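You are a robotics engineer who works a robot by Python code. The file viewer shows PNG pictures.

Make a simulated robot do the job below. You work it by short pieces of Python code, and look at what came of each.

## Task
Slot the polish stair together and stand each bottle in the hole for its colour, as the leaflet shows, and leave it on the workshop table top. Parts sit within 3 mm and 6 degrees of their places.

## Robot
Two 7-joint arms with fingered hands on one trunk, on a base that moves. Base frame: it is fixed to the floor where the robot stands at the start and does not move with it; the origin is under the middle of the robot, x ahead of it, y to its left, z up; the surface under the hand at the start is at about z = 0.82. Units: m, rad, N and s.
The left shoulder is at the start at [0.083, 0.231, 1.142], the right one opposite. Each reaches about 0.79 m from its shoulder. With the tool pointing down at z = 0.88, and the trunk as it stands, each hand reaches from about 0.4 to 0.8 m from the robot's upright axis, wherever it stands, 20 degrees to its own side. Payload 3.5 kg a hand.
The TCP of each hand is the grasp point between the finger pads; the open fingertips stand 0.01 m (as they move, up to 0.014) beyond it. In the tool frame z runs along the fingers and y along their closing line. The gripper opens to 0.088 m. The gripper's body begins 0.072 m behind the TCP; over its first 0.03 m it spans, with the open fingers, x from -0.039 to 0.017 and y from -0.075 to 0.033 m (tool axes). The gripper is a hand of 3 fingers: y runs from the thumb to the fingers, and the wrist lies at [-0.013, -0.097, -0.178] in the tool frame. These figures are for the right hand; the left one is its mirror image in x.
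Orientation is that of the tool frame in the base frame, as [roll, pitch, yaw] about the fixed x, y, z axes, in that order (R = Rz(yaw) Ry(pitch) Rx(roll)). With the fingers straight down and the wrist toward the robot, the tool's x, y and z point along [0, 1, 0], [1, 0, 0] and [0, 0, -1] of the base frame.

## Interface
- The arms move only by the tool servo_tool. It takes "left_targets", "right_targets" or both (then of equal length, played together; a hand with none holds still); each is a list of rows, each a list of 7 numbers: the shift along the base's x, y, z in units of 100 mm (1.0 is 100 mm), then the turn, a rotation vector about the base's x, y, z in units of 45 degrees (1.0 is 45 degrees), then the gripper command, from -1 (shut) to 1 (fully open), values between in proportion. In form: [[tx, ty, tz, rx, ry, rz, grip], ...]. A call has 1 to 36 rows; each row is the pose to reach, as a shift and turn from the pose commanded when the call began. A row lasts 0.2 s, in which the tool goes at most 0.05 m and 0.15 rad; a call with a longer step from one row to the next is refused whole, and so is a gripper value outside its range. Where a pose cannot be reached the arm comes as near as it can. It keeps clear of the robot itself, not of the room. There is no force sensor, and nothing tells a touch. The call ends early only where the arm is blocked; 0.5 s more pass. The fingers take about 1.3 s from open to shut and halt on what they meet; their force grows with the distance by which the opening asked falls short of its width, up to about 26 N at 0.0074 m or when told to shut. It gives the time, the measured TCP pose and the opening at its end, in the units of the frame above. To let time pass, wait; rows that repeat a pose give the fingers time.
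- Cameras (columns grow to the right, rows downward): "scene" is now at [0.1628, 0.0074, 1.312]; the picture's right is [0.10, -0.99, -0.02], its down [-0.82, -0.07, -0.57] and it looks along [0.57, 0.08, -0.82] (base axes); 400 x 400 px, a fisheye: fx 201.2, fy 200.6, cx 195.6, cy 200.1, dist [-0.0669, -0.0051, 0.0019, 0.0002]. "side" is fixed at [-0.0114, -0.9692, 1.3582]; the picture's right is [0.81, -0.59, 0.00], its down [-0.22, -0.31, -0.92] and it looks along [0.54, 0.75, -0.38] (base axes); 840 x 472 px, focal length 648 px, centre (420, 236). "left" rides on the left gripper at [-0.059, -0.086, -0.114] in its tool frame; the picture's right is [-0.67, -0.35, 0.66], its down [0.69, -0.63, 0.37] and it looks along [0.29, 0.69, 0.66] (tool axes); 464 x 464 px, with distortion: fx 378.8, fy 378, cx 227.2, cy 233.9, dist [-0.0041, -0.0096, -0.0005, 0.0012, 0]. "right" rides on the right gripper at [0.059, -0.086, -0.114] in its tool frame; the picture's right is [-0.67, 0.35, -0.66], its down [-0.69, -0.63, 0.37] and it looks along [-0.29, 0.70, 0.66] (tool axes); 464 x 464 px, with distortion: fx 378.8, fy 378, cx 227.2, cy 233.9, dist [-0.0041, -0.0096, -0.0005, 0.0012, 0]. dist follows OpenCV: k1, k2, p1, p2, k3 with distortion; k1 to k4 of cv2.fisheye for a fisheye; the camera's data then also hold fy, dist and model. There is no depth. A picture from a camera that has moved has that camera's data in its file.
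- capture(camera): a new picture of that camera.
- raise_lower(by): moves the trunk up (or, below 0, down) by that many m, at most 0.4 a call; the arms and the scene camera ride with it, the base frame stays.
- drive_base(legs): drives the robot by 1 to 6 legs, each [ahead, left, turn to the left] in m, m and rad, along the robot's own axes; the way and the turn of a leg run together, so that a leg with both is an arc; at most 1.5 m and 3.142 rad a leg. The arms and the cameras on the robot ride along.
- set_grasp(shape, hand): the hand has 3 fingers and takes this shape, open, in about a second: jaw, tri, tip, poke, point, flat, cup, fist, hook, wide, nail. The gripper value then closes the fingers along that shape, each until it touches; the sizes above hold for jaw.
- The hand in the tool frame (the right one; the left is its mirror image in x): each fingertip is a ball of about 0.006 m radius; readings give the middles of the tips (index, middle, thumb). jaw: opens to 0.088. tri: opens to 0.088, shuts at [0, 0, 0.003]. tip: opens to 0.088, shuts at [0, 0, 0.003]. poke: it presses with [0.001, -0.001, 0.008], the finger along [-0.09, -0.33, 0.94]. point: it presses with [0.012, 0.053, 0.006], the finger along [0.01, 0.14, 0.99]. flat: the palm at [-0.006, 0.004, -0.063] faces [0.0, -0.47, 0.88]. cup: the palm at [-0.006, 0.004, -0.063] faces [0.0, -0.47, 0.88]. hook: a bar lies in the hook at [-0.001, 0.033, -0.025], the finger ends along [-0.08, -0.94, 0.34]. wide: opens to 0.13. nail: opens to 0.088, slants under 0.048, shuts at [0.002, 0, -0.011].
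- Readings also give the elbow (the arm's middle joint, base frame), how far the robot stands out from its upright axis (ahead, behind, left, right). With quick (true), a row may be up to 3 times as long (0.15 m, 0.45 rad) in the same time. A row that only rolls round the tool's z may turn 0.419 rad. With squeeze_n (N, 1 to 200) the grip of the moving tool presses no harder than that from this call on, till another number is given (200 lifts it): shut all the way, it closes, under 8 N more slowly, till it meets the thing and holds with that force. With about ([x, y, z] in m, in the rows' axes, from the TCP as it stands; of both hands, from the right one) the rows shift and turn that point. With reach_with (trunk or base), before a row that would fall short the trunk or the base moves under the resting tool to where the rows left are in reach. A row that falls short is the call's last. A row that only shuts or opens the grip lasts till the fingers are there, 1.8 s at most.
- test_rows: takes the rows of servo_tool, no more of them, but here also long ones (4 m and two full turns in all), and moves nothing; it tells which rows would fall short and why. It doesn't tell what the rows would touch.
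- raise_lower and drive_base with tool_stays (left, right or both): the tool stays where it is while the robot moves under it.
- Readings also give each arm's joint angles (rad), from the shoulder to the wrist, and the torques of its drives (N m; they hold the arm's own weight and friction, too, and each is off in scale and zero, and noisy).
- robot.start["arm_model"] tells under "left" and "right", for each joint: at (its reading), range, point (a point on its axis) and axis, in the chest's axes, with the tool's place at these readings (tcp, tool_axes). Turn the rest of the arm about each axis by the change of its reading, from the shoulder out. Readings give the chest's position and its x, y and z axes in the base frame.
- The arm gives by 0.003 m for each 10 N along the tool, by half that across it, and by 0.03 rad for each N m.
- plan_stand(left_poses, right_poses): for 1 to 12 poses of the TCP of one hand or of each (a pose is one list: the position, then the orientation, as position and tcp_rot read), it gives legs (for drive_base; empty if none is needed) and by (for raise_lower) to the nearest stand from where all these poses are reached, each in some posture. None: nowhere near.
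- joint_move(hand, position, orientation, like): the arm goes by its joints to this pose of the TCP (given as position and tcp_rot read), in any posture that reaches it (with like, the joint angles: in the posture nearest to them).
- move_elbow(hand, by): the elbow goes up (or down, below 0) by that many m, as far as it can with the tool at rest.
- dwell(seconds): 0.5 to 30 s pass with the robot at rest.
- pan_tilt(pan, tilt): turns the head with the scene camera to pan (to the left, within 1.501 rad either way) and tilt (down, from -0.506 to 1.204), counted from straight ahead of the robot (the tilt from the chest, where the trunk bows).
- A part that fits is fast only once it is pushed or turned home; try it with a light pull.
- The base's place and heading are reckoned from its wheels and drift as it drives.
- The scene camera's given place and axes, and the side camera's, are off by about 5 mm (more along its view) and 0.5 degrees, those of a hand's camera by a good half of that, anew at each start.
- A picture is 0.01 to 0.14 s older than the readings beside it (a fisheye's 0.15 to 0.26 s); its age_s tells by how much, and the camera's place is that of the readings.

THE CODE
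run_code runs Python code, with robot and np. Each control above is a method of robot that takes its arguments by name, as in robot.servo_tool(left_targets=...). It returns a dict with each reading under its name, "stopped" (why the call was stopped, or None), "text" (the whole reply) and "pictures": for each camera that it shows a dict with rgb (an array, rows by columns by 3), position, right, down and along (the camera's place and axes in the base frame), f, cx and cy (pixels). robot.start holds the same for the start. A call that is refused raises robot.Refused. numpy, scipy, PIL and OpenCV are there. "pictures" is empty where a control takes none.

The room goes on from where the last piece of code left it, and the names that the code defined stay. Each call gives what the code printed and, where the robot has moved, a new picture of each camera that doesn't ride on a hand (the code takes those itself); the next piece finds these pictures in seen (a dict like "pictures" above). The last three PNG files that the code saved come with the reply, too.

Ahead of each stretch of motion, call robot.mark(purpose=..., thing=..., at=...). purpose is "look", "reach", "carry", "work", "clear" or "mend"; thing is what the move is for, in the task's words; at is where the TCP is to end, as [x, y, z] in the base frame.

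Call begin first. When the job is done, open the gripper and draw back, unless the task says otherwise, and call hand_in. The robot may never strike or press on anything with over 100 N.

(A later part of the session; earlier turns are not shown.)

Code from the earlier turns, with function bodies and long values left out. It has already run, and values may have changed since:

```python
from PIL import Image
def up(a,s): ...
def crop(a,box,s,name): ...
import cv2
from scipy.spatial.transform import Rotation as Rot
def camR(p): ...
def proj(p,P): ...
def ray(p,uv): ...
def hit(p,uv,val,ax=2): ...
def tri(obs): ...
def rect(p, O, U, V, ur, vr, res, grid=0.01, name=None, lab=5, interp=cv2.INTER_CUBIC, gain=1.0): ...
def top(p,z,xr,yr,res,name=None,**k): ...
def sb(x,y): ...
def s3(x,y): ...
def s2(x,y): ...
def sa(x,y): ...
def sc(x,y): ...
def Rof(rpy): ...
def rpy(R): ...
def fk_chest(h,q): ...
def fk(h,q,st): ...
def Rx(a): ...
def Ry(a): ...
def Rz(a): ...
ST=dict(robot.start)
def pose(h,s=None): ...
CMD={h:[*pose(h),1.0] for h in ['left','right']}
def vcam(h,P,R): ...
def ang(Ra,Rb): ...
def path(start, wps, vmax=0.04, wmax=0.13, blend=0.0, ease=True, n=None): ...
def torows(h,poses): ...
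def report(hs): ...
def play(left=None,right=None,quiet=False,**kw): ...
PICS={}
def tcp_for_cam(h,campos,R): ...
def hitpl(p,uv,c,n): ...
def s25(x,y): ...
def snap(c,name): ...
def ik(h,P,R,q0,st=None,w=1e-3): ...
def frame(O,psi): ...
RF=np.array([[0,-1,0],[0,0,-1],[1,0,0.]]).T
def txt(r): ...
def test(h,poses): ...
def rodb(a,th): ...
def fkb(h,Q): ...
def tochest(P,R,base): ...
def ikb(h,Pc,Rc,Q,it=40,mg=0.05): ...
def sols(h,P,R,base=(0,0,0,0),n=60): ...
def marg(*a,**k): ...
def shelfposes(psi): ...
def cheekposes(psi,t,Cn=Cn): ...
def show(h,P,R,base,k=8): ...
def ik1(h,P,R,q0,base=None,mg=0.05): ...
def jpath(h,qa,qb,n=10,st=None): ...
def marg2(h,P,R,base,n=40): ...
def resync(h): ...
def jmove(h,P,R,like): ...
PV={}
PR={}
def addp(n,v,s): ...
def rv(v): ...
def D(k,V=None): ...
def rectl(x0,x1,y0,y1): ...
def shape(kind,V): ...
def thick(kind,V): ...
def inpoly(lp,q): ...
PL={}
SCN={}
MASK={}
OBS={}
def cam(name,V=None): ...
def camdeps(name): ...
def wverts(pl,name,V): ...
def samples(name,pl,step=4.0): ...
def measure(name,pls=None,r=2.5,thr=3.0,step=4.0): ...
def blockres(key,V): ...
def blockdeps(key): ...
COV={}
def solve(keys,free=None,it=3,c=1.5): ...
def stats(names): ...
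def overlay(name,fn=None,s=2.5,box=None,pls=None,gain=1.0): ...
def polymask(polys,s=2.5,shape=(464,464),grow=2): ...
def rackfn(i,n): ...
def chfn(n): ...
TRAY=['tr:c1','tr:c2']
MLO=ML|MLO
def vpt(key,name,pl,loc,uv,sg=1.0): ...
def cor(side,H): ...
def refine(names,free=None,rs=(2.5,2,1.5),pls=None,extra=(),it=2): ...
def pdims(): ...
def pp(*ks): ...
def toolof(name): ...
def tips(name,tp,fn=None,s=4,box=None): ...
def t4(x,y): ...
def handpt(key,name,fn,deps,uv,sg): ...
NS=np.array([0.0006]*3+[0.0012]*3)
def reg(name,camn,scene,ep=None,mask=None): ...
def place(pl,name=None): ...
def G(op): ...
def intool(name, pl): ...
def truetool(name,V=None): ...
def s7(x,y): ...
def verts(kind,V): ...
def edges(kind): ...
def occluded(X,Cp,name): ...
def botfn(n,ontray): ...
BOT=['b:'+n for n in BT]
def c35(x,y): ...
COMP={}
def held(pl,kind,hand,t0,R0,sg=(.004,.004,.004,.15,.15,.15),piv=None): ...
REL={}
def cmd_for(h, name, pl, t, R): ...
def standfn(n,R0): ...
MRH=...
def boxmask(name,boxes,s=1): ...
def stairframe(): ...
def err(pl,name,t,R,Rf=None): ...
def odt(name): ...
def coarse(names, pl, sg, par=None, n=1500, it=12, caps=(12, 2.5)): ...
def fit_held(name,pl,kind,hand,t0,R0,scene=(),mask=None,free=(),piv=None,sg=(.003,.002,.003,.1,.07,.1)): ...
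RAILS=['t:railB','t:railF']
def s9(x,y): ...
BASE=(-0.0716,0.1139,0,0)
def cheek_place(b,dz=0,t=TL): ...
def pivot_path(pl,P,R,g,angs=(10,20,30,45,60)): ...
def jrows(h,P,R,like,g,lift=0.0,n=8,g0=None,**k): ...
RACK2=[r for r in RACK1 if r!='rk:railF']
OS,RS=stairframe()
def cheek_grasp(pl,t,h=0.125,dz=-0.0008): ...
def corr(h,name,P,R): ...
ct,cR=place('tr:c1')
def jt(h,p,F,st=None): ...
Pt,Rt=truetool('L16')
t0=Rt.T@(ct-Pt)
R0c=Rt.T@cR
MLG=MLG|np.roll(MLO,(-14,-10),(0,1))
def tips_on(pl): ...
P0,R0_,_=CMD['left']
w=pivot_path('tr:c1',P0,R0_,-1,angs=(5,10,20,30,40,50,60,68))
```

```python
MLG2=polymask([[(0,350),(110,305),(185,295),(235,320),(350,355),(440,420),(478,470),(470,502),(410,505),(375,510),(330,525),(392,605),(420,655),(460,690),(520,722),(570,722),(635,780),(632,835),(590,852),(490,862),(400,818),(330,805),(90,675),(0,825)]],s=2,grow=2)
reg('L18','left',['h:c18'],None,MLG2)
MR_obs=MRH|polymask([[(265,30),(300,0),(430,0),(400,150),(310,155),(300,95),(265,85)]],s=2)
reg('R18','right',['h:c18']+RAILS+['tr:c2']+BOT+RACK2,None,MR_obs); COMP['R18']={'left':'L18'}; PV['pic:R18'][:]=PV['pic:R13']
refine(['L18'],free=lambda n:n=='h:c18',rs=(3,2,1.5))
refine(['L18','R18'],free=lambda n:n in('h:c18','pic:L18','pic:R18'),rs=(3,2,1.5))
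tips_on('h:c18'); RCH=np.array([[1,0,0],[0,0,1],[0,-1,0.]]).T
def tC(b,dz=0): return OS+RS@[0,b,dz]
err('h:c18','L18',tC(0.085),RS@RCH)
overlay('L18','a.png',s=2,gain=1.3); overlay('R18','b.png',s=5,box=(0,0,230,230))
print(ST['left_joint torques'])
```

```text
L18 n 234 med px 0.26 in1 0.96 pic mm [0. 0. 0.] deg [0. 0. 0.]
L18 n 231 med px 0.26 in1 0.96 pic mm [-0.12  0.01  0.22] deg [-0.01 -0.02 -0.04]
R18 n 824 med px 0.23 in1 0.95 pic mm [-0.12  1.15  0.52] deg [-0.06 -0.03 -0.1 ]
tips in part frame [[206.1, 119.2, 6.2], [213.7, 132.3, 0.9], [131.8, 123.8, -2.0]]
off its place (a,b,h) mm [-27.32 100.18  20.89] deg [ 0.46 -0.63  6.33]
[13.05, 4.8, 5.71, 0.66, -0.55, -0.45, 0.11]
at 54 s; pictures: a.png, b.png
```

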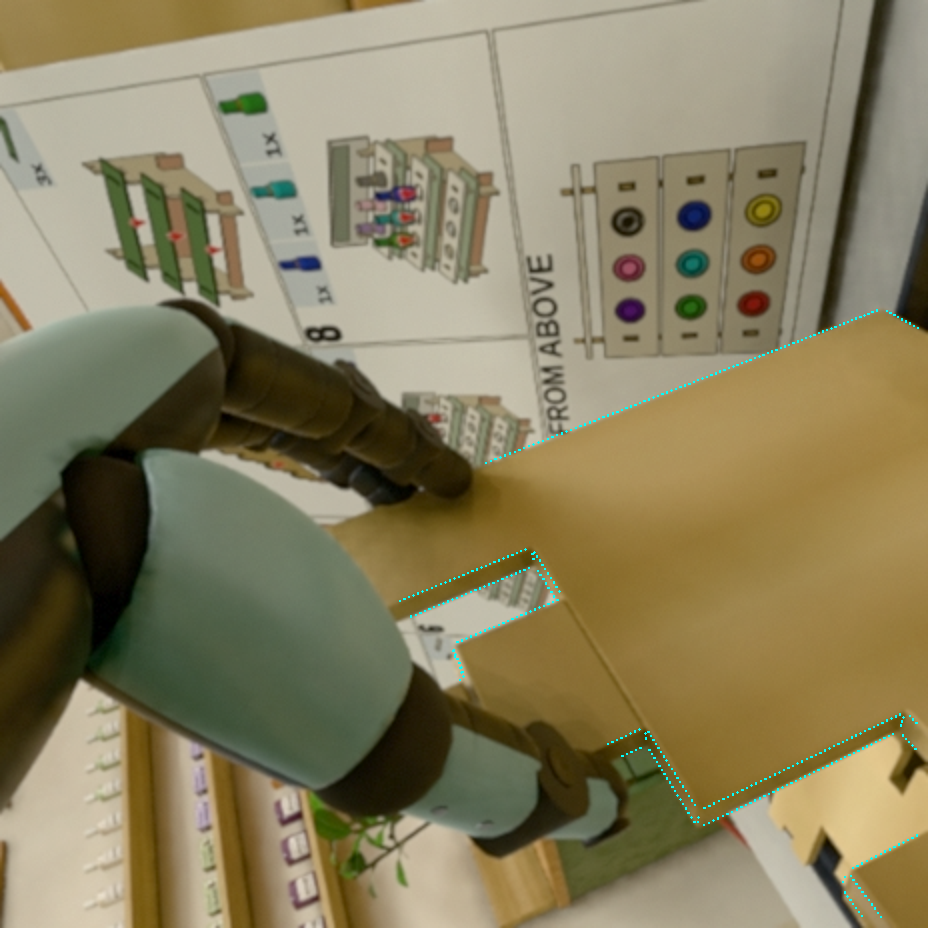

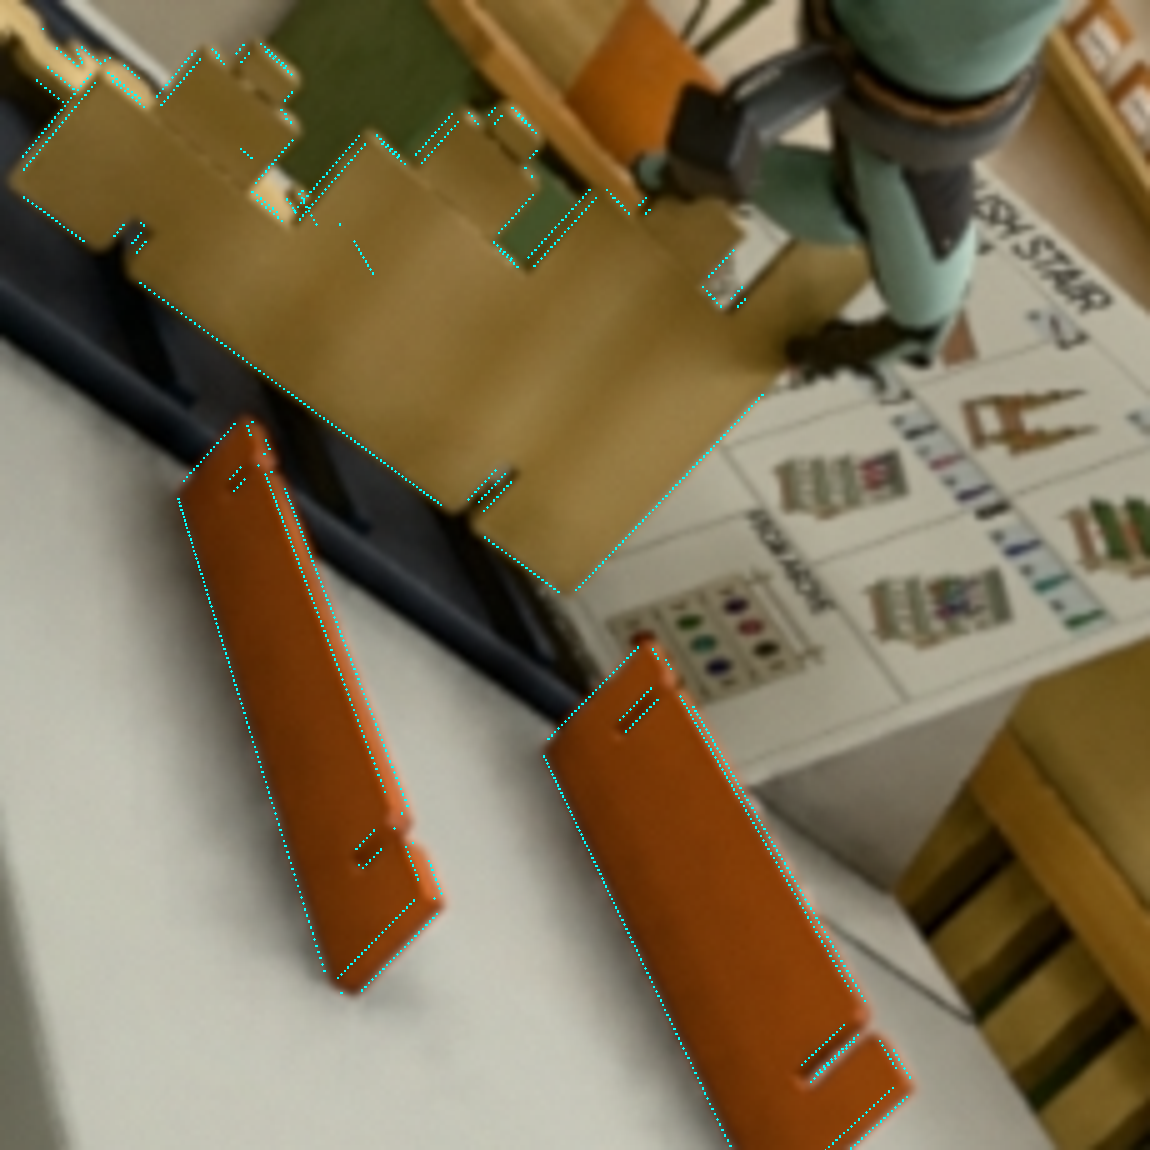

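```python
RCS=RS@RCH
P0,R0_,_=CMD['left']
P1,R1_=cmd_for('left','L18','h:c18',tC(0.085,0.059),RCS); print(P1)
w=[(P0+[0,0,0.046],R0_,-1,0.016),(P1+[0,0,0.008],R1_,-1,0.02),(P1,R1_,-1,0.008)]
pa=path(CMD['left'],w,blend=1.3); r=test('left',pa+[(P1-[0,0,0.06],R1_,-1)]); assert 'every row' in r['text']
play(left=pa); print(ST['left_fingertips'])
def lefthand_mask(name,lname,base=None):
    # capsules round the left hand, its camera and forearm, as seen in another picture
    c=cam(name); P,R=truetool(lname); st=PICS[lname]['st']; pts=fk('left',st['left_joint angles'],st)[2]
    m=np.zeros(c['rgb'].shape[:2],np.uint8)
    T=lambda v:P+R@np.array(v)
    caps=[(T(tp),T(b),0.012) for tp,b in zip(st['left_fingertips'],[(-.012,.05,-.04),(.018,.05,-.04),(0,-.04,-.045)])]+[(T((-.012,.05,-.04)),T((0,.02,-.07)),.014),(T((.018,.05,-.04)),T((.02,.02,-.07)),.014),(T((0,-.04,-.045)),T((0,-.03,-.08)),.02),(T((.01,.015,-.07)),T((.013,-.04,-.105)),.03),(T((.013,-.06,-.13)),pts[5],.045),(T((-.063,-.094,-.122)),T((0,-.07,-.13)),.022),(pts[5],pts[3],.05),(pts[3],pts[1],.055)]
    for a,b,r in caps:
        for s in np.linspace(0,1,12):
            X=a+(b-a)*s; d=np.linalg.norm(X-c['position'])
            if (X-c['position'])@c['along']<0.03: continue
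            u=proj(c,X); e=np.cross(X-c['position'],[0,0,1.]); e/=np.linalg.norm(e); rr=np.linalg.norm(proj(c,X+e*r)-u)
            if abs(u).max()<3000 and rr<500: cv2.circle(m,(int(u[0]),int(u[1])),int(rr+1.5),1,-1)
    return m.astype(bool)|(base if base is not None else False)
def look_cheek(k,prev,stat,mask=None,sg=(.002,.002,.003,.03,.06,.03),free=()):
    L,Rn,Sn,Cn_,pl='L%d'%k,'R%d'%k,'S%d'%k,'C%d'%k,'h:c%d'%k
    snap('left',L); snap('right',Rn); snap('side',Sn); snap('scene',Cn_)
    fit_held(L,pl,'cheek','left',*REL[prev](PV),[],MLG2 if mask is None else mask,sg=sg)
    PR['pic:'+L]=(np.zeros(6),NS*1.5)
    reg(Rn,'right',[pl]+stat+BOT+RACK2); MASK[Rn]=lefthand_mask(Rn,L,MRH); COMP[Rn]={'left':L}
    refine([Rn],free=lambda n:n=='pic:'+Rn,rs=(2.5,2),pls=stat+RACK2)
    reg(Sn,'side',[pl]+stat); MASK[Sn]=lefthand_mask(Sn,L,polymask([[(195,285),(222,228),(272,218),(288,250),(280,292),(200,400),(100,400)]],s=1,shape=(472,840))); COMP[Sn]={'left':L}
    refine([L,Rn,Sn],free=lambda n:n in(pl,'pic:'+L,'pic:'+Rn)+tuple(free),rs=(2.5,2,1.5))
    tips_on(pl)
    im=Image.new('RGB',(1500,1100)); im.paste(overlay(Rn,s=4,box=(0,0,230,275)),(0,0)); im.paste(overlay(L,s=1.25,gain=1.3),(920,0)); im.paste(overlay(Sn,s=3.6,box=(170,135,330,280)),(920,580)); im.save('a.png')
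    return L,pl
def slots(pl,name,b):
    t_,R_=place(pl,name)
    for a,rl in ((0.03,'t:railF'),(0.16,'t:railB')):
        rt,rR=place(rl); print('slot a=%.2f'%a,'vs rail slot (a,b,h) mm',((t_+R_@[a,0,0]-(rt+rR@[b,0,0]))@RS*1e3).round(2))
    print('rot deg',(np.degrees(Rot.from_matrix(R_@RCS.T).as_rotvec())@RS).round(2))
Ln,pl=look_cheek(19,'h:c18',RAILS); slots(pl,Ln,0.085)
```

```text
[0.494  0.3334 1.0067]
every row is in reach
left pos [0.4946 0.3344 1.0073] err mm [0.6 1.  0.6] rot err deg [ 0.13 -0.1   0.18] open 0.0749 q [1.808, 0.86, -1.559, 1.822, 1.733, -2.477, 1.857]
t 56.5
[[-0.0044, 0.0367, 0.0055], [0.0094, 0.0439, 0.0031], [-0.002, -0.0386, 0.004]]
coarse 0.23
L19 n 242 med px 0.24 in1 0.96 pic mm [0. 0. 0.] deg [0. 0. 0.]
h:c19 mm [-0.5   0.26  0.57] deg [-0.    2.46 -1.66]
R19 n 649 med px 0.26 in1 0.98 pic mm [-0.14  0.86  0.38] deg [-0.03 -0.03 -0.11]
L19 n 242 med px 0.25 in1 0.96 pic mm [-0.14  0.09  1.06] deg [-0.01 -0.01 -0.02]
R19 n 832 med px 0.27 in1 0.96 pic mm [-0.09  1.05  0.5 ] deg [-0.05 -0.02 -0.11]
S19 n 141 med px 0.17 in1 0.94 pic mm [0. 0. 0.] deg [0. 0. 0.]
tips in part frame [[205.5, 119.3, 7.0], [213.6, 131.6, 1.6], [130.8, 123.8, -1.7]]
slot a=0.03 vs rail slot (a,b,h) mm [ 4.06  3.5  54.72]
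slot a=0.16 vs rail slot (a,b,h) mm [ 3.88  5.52 58.71]
rot deg [ 2.47 -1.74  1.01]
at 56 s; pictures: scene, side, a.png
```

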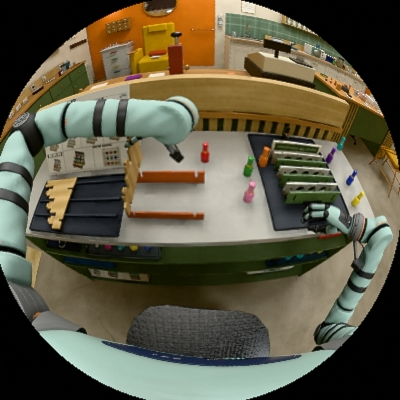

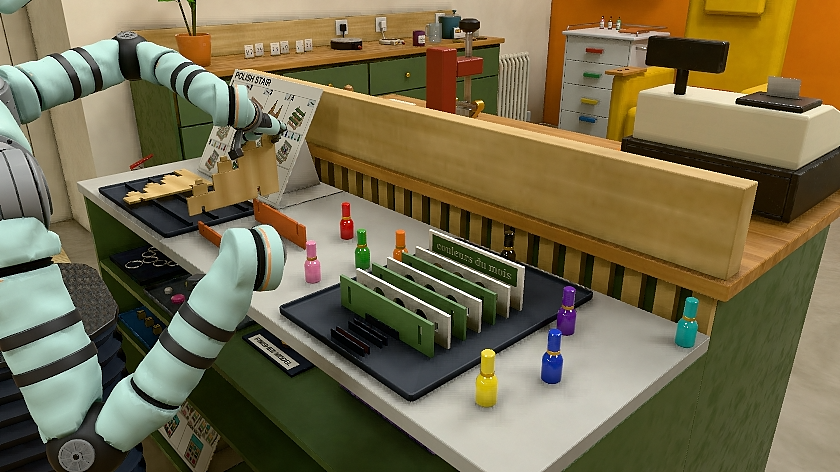

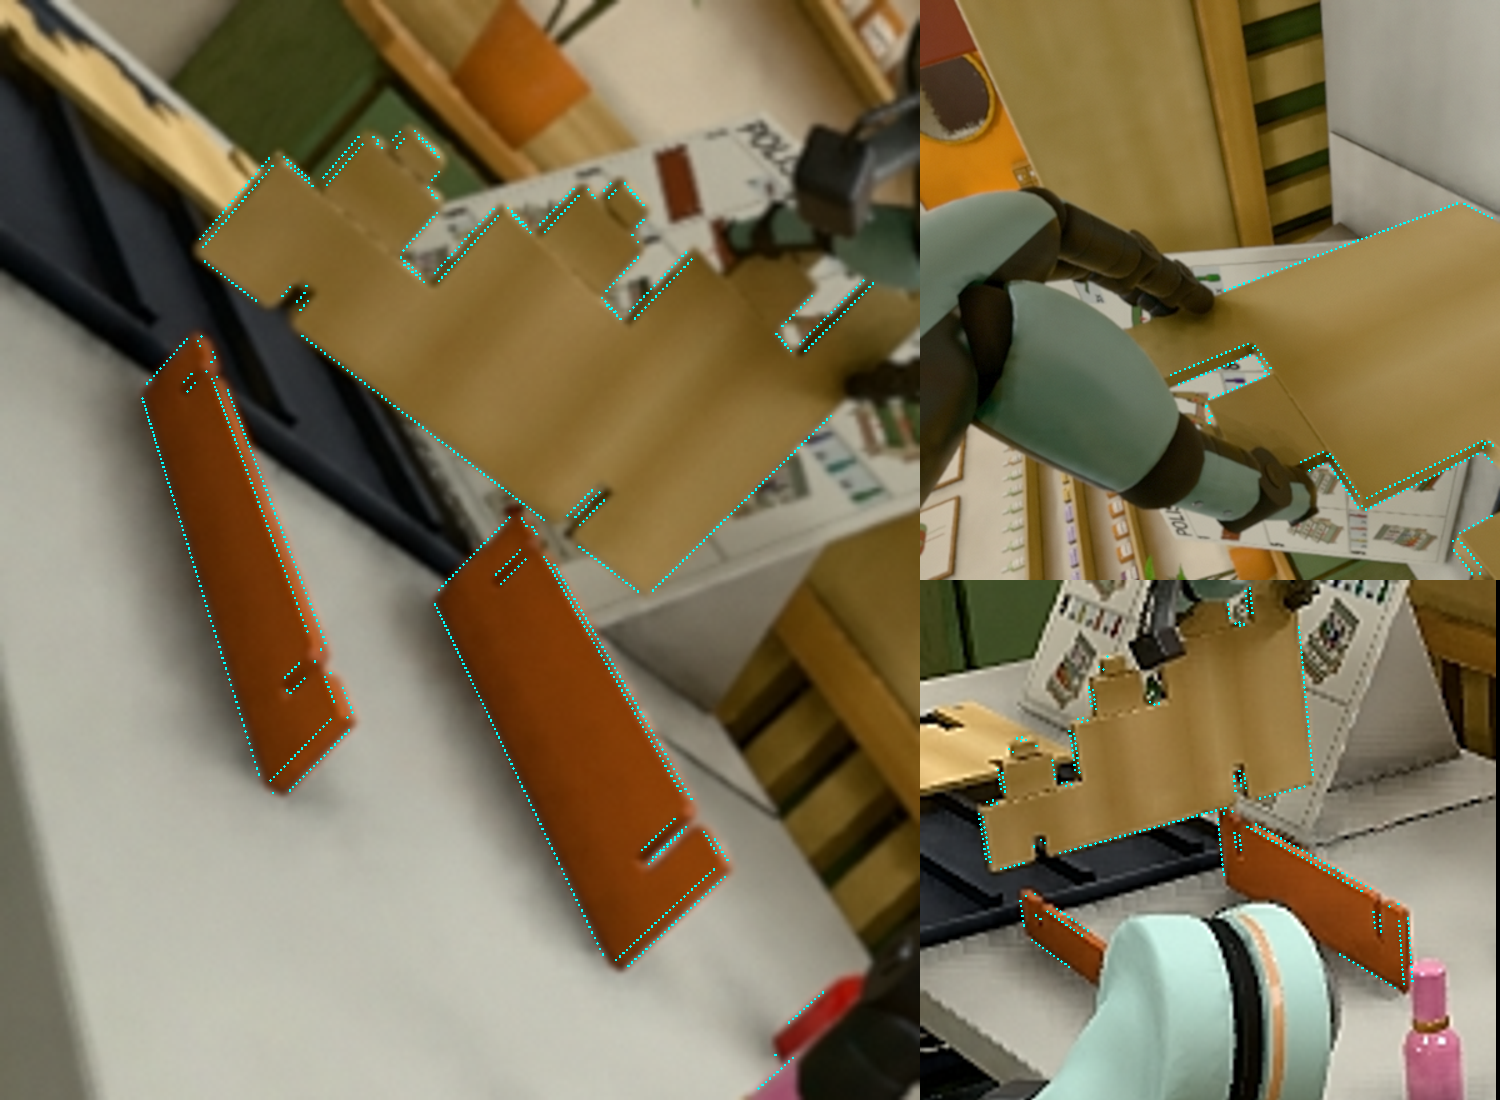

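```python
P1,R1_=cmd_for('left',Ln,pl,tC(0.085,0.0535),RCS)
play(left=path(CMD['left'],[(P1,R1_,-1)],n=2,ease=False)); print(ST['left_fingertips'])
Ln,pl=look_cheek(20,pl,RAILS); slots(pl,Ln,0.085)
```

```text
left pos [0.4942 0.3317 1.0016] err mm [ 0.3 -1.6 -0.1] rot err deg [ 0.15 -0.1   0.11] open 0.075 q [1.777, 0.88, -1.513, 1.831, 1.703, -2.423, 1.798]
t 57.3
[[-0.0044, 0.0367, 0.0055], [0.0094, 0.0439, 0.0031], [-0.0006, -0.0382, 0.0031]]
coarse 0.24
L20 n 242 med px 0.23 in1 0.96 pic mm [0. 0. 0.] deg [0. 0. 0.]
h:c20 mm [ 0.3  -0.   -0.01] deg [-0.01  0.54  0.42]
R20 n 651 med px 0.27 in1 0.98 pic mm [-0.14  0.79  0.52] deg [-0.02 -0.03 -0.11]
L20 n 242 med px 0.21 in1 0.96 pic mm [ 0.49 -0.31  0.72] deg [-0.03 -0.07 -0.03]
R20 n 839 med px 0.25 in1 0.96 pic mm [-0.17  1.01  0.62] deg [-0.05 -0.03 -0.1 ]
S20 n 146 med px 0.18 in1 0.94 pic mm [0. 0. 0.] deg [0. 0. 0.]
tips in part frame [[205.5, 119.3, 7.1], [213.6, 131.6, 1.5], [131.2, 125.0, -1.4]]
slot a=0.03 vs rail slot (a,b,h) mm [-1.07  1.84 54.55]
slot a=0.16 vs rail slot (a,b,h) mm [-1.18  0.84 53.54]
rot deg [ 0.55  0.44 -0.36]
at 57 s; pictures: scene, side, a.png
```

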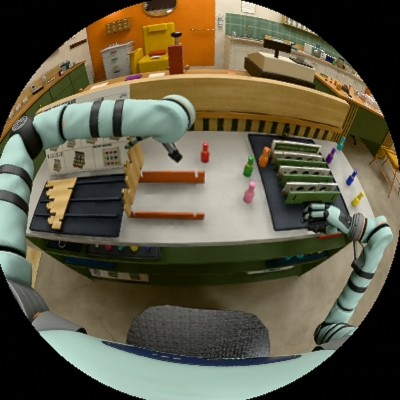

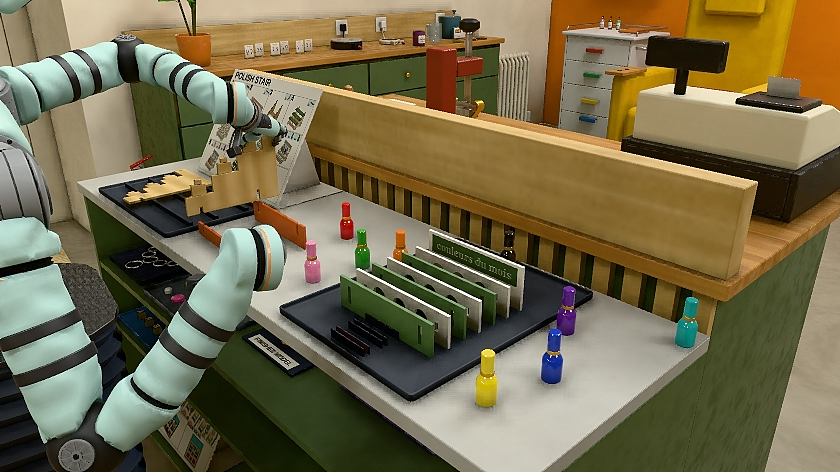

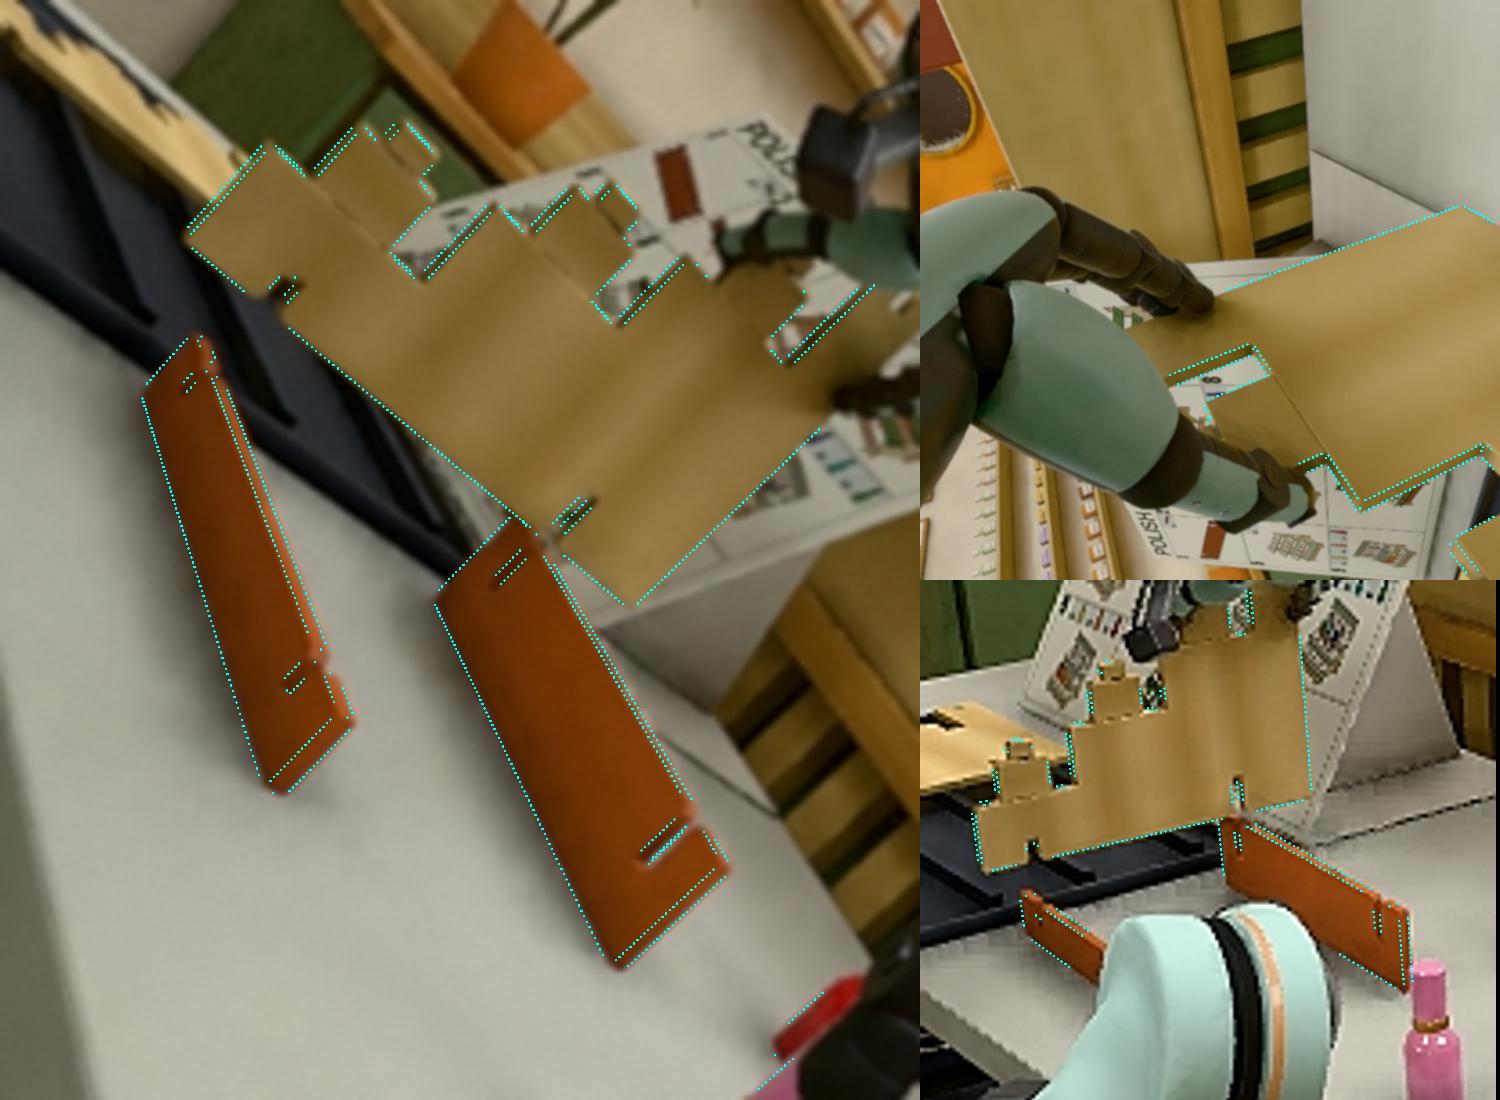

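```python
def add_scene(k,pl,stat,free=()):
    L,Rn,Sn,Cn_='L%d'%k,'R%d'%k,'S%d'%k,'C%d'%k
    reg(Cn_,'scene',[pl]+stat); COMP[Cn_]={'left':L}; MASK[Cn_]=lefthand_mask(Cn_,L)
    refine([Cn_],free=lambda n:n=='pic:'+Cn_,rs=(2,1.5),pls=stat)
    return overlay(Cn_,'b.png',s=10,box=(110,125,220,230))
add_scene(20,pl,RAILS)
sv=PV[pl].copy()
for k in [k for k in OBS if k[0]=='C20']: del OBS[k]
refine(['L20','R20','S20','C20'],free=lambda n:n in(pl,'pic:L20','pic:R20','pic:C20'),rs=(1.5,1.5)); slots(pl,Ln,0.085); print(COV['pic:L20'])
```

```text
C20 n 93 med px 0.31 in1 0.85 pic mm [-0.07 -0.35  0.08] deg [-0.04  0.01  0.02]
L20 n 242 med px 0.21 in1 0.96 pic mm [ 0.48 -0.52  0.38] deg [ 0.01 -0.06 -0.01]
R20 n 837 med px 0.25 in1 0.96 pic mm [-0.16  1.    0.61] deg [-0.05 -0.03 -0.1 ]
S20 n 146 med px 0.17 in1 0.93 pic mm [0. 0. 0.] deg [0. 0. 0.]
C20 n 128 med px 0.36 in1 0.87 pic mm [-0.35 -0.38 -0.15] deg [-0.04  0.04  0.01]
slot a=0.03 vs rail slot (a,b,h) mm [-1.24  1.32 54.53]
slot a=0.16 vs rail slot (a,b,h) mm [-1.35  0.47 53.59]
rot deg [ 0.54  0.42 -0.29]
[0.0003 0.0003 0.0005 0.0015 0.0015 0.0014]
at 57 s; pictures: b.png
```

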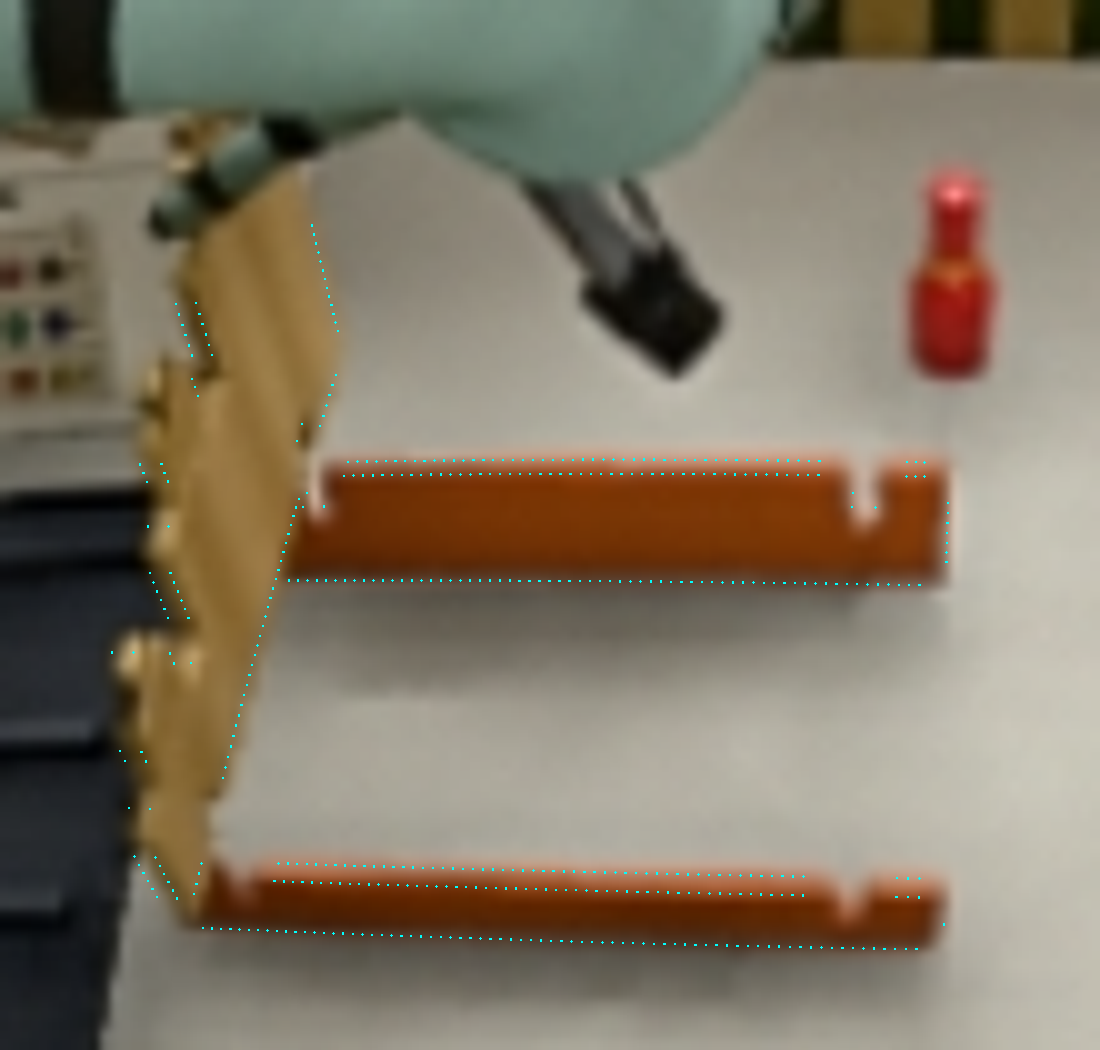

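```python
P1,R1_=cmd_for('left',Ln,pl,tC(0.0848,0.0525),RCS)
w=[(P1,R1_,-1)]+[(P1-[0,0,d],R1_,-1) for d in (0.003,0.006,0.010,0.015,0.0205)]
play(left=w); print(ST['left_fingertips'],ST['left_joint torques'])
Ln,pl=look_cheek(21,pl,RAILS,free=RAILS); slots(pl,Ln,0.085); pp(*RAILS)
```

```text
left pos [0.4944 0.3337 0.9798] err mm [ 0.1 -0.2 -0.4] rot err deg [-0.16  0.06 -0.12] open 0.0739 q [1.733, 0.871, -1.52, 1.831, 1.641, -2.388, 1.806]
t 59.0
[[-0.0039, 0.0372, 0.0047], [0.0094, 0.0439, 0.0031], [-0.0026, -0.0388, 0.0041]] [15.38, 4.14, 5.84, -0.1, -0.58, -0.44, 0.16]
coarse 0.27
L21 n 233 med px 0.18 in1 0.97 pic mm [0. 0. 0.] deg [0. 0. 0.]
h:c21 mm [ 0.44 -0.06 -1.03] deg [ 0.62 -1.88  0.63]
R21 n 576 med px 0.28 in1 0.97 pic mm [0.06 0.75 0.7 ] deg [ 0.01 -0.   -0.12]
L21 n 234 med px 0.22 in1 0.97 pic mm [-0.13 -0.06  1.3 ] deg [-0.05  0.06  0.  ]
R21 n 751 med px 0.26 in1 0.96 pic mm [0.08 0.99 0.73] deg [-0.02  0.01 -0.11]
S21 n 118 med px 0.27 in1 0.84 pic mm [0. 0. 0.] deg [0. 0. 0.]
tips in part frame [[206.2, 119.8, 6.8], [213.6, 131.6, 1.2], [130.7, 121.3, -1.8]]
slot a=0.03 vs rail slot (a,b,h) mm [-0.62 -2.58 34.86]
slot a=0.16 vs rail slot (a,b,h) mm [-1.35 -4.7  32.45]
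rot deg [-2.06  1.07 -0.13]
t:railB [0.4931 0.2535 0.0759] +- [0.0006 0.0013 0.0047]
t:railF [0.3629 0.2421 0.0765] +- [0.0002 0.0005 0.0013]
at 59 s; pictures: scene, side, a.png
```

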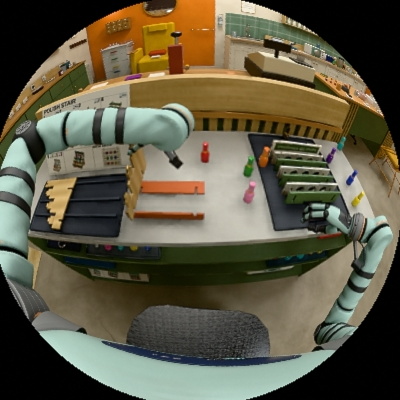

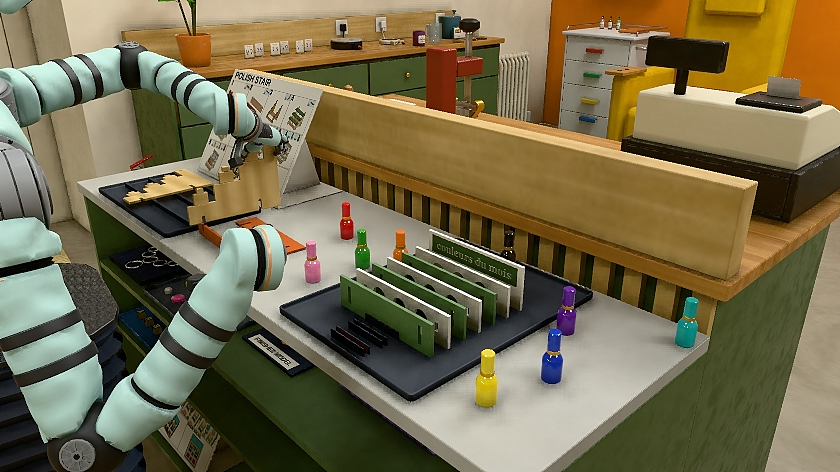

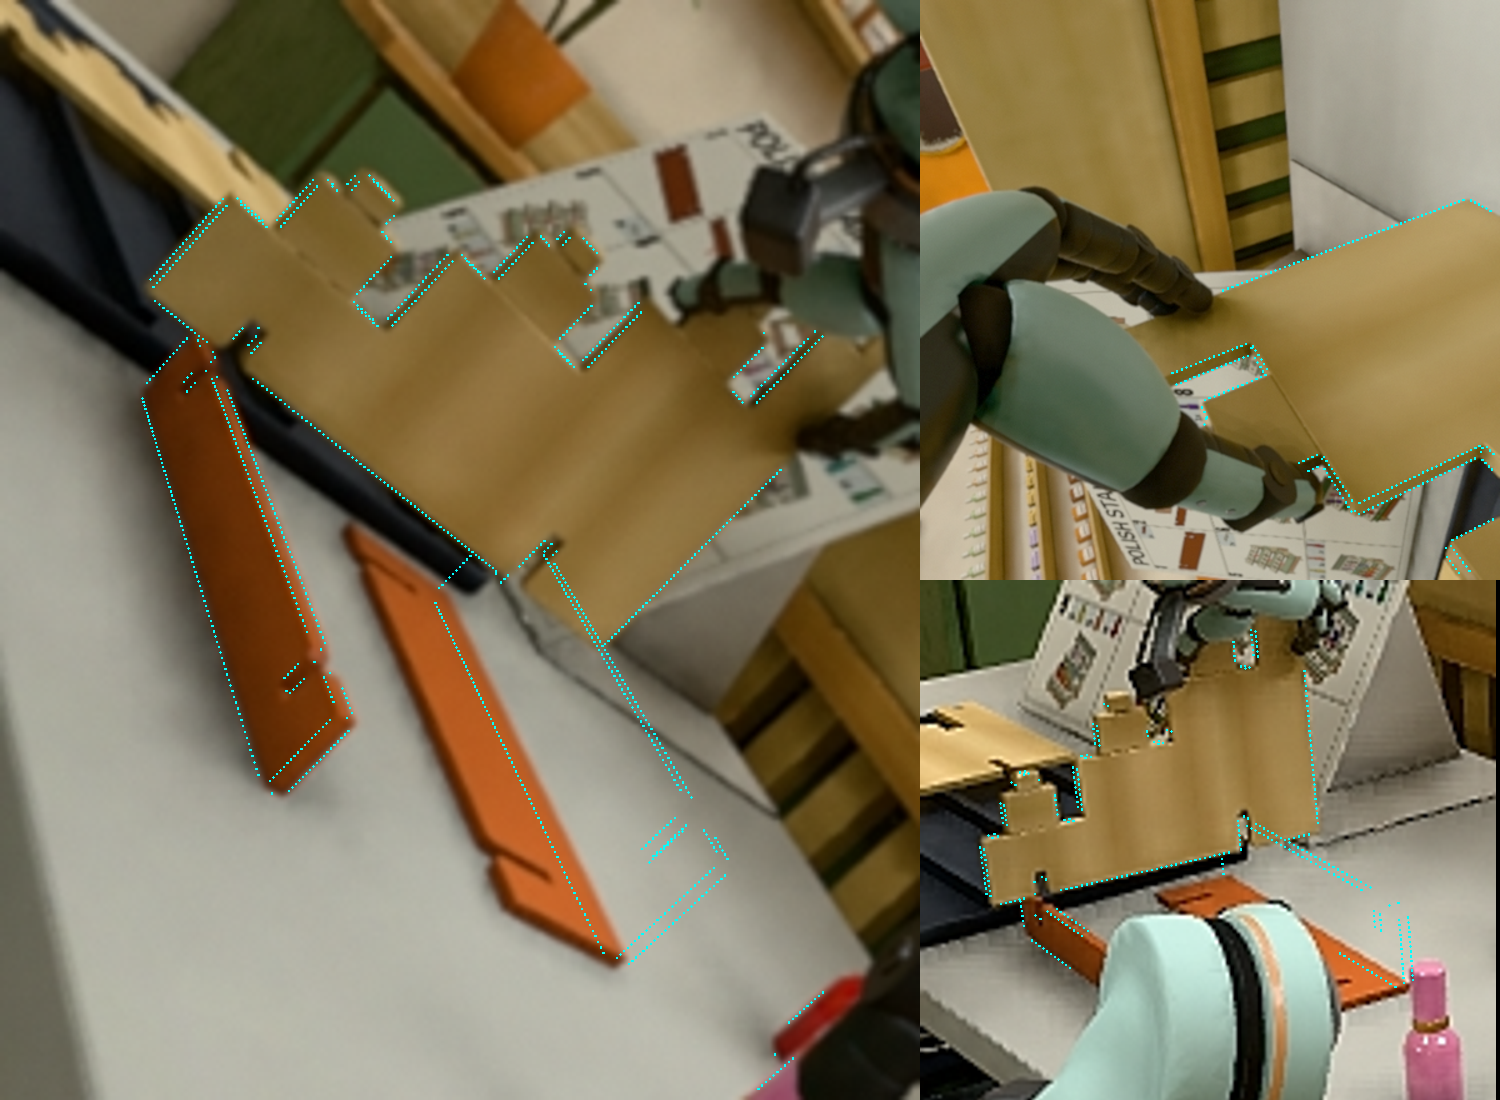

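```python
PV['t:railB'][:]=[0.4925,0.2523,0.0736]
RFL=np.array([[0,1,0],[-1,0,0],[0,0,1.]]).T   # lying, top edge toward the robot
def flatfn(n):
    def f(V,name=None): e=V[n]; return np.array([e[0],e[1],V['zt'][0]+0.003]),rv([0,0,e[2]])@RFL
    return f
addp('f:railB',[0.487,0.252,0.075],[.02,.02,.1]); PL['f:railB']=('railB',flatfn('f:railB'),['f:railB','zt'])
for n in ['R21','S21']: SCN[n]=[p if p!='t:railB' else 'f:railB' for p in SCN[n]]; OBS.pop((n,'t:railB'),None)
print(coarse(['R21','S21'],'f:railB',[.005,.005,.03]))
refine(['L21','R21','S21'],free=lambda n:n in(pl,'pic:L21','pic:R21','f:railB','t:railF'),rs=(2.5,2,1.5)); slots(pl,Ln,0.085); pp('f:railB','t:railF')
overlay('R21','a.png',s=4,box=(0,0,230,275))
top(cam('S2'),0.8212,(0.25,0.45),(-0.15,0.45),0.0004,'b.png',grid=0.01)
top(cam('R13'),0.8212,(0.25,0.45),(-0.15,0.45),0.0004,'c.png',grid=0.01)
```

```text
0.13563501044435763
L21 n 234 med px 0.21 in1 0.97 pic mm [-0.27 -0.13  1.21] deg [-0.05  0.03 -0.  ]
R21 n 834 med px 0.23 in1 0.97 pic mm [-0.04  1.03  0.75] deg [-0.03 -0.01 -0.1 ]
S21 n 116 med px 0.20 in1 0.90 pic mm [0. 0. 0.] deg [0. 0. 0.]
slot a=0.03 vs rail slot (a,b,h) mm [-0.78 -2.85 35.01]
slot a=0.16 vs rail slot (a,b,h) mm [-0.98 -3.69 32.52]
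rot deg [-2.08  1.1  -0.11]
f:railB [0.4923 0.2516 0.0753] +- [0.0003 0.0004 0.0031]
t:railF [0.363  0.2422 0.0765] +- [0.0002 0.0005 0.0013]
at 59 s; pictures: a.png, b.png, c.png
```

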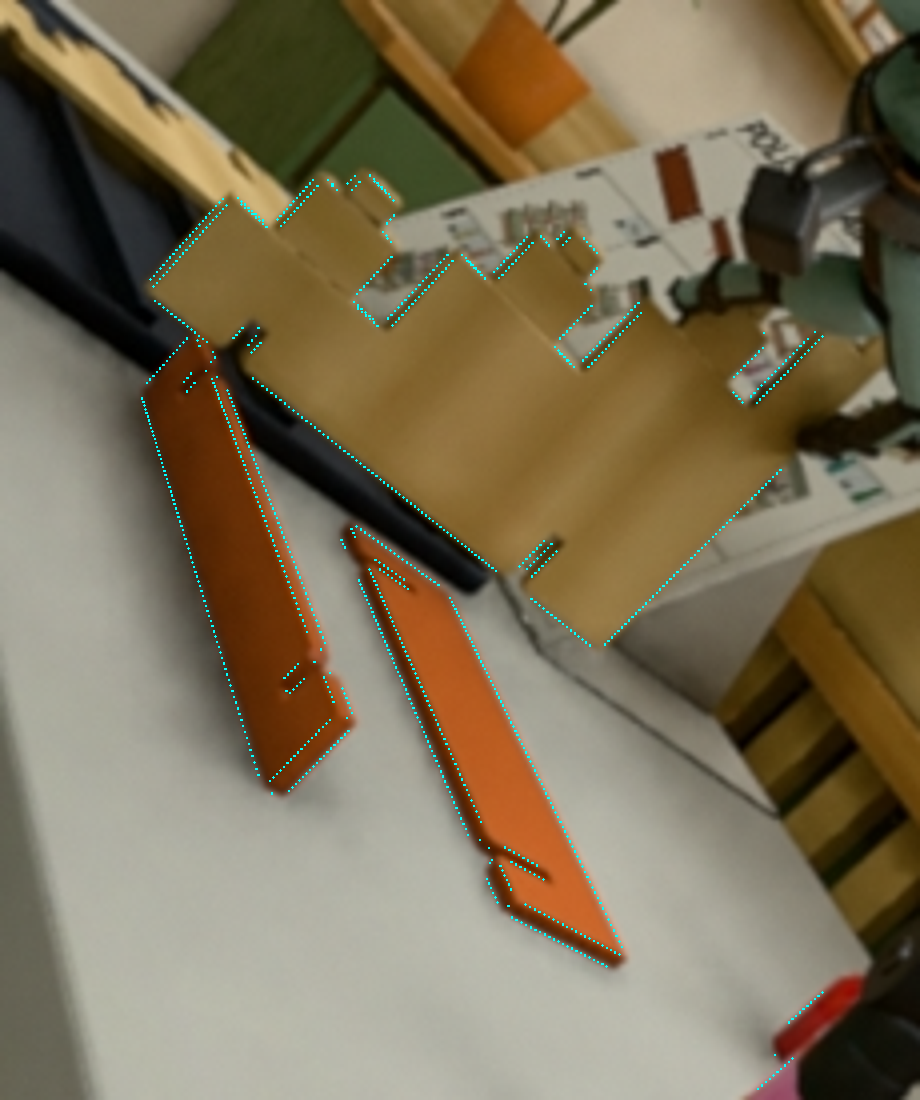

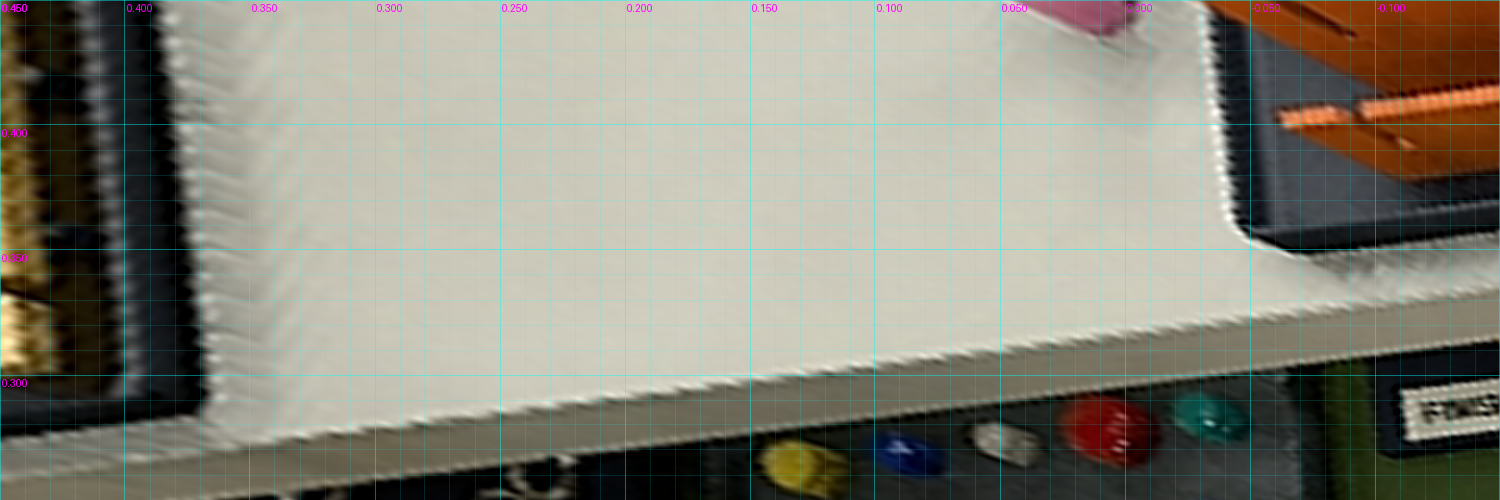

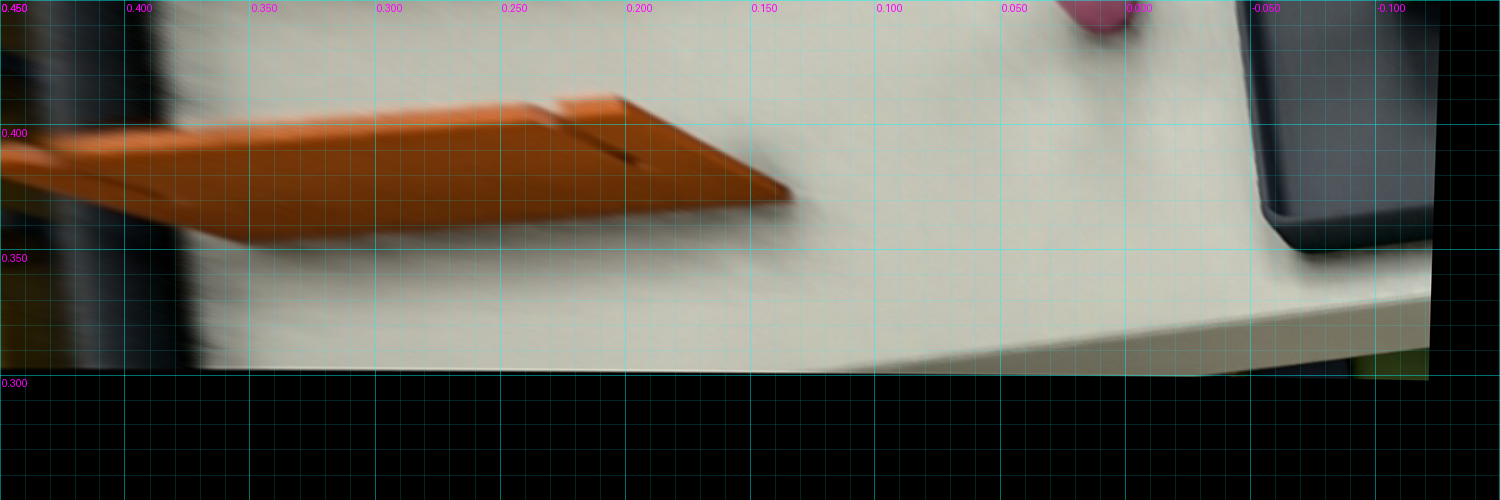

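```python
def edge_x(y): return 0.317-0.125*y
for y in [0.06,0.12,0.18,0.24]:
    for phi in [0,15,25]:
        R=Rz(7.1+phi)@RF; P=np.array([edge_x(y)-0.013,y,0.8245])
        out=[]
        for back in (0,0.03):
            Pb=P-R[:,2]*back; Q,m,W=sols('right',Pb,R,BASE,n=80); ok=(Q[:,5]<0)&(Q[:,0]>0)
            r=robot.plan_stand(right_poses=[[*map(float,Pb),*map(float,rpy(R))]])
            out.append((round(m[ok].max(),2) if ok.any() else -1,r['text'][:70].replace('\n',' ')))
        print(y,phi,out)
```

```text
0.06 0 [(-1, 'legs: [] by: 0.0'), (-1, 'legs: [] by: 0.0')]
0.06 15 [(np.float64(0.12), 'legs: [] by: 0.0'), (-1, 'legs: [] by: 0.0')]
0.06 25 [(np.float64(0.1), 'legs: [] by: 0.0'), (-1, 'legs: [] by: 0.0')]
0.12 0 [(-1, 'legs: [] by: 0.0'), (-1, 'legs: [] by: 0.0')]
0.12 15 [(-1, 'legs: [] by: 0.0'), (-1, 'legs: [] by: 0.0')]
0.12 25 [(np.float64(0.2), 'legs: [] by: 0.0'), (-1, 'legs: [] by: 0.0')]
0.18 0 [(-1, 'legs: [] by: 0.0'), (-1, 'legs: [] by: 0.0')]
0.18 15 [(-1, 'legs: [] by: 0.0'), (-1, 'legs: [] by: 0.0')]
0.18 25 [(-1, 'legs: [] by: 0.0'), (-1, 'legs: [] by: 0.0')]
0.24 0 [(-1, 'legs: [] by: 0.0'), (-1, 'legs: [] by: 0.0')]
0.24 15 [(-1, 'legs: [] by: 0.0'), (-1, 'legs: [] by: 0.0')]
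0.24 25 [(-1, 'legs: [] by: 0.0'), (-1, 'legs: [] by: 0.0')]
at 59 s; pictures: scene, side
```

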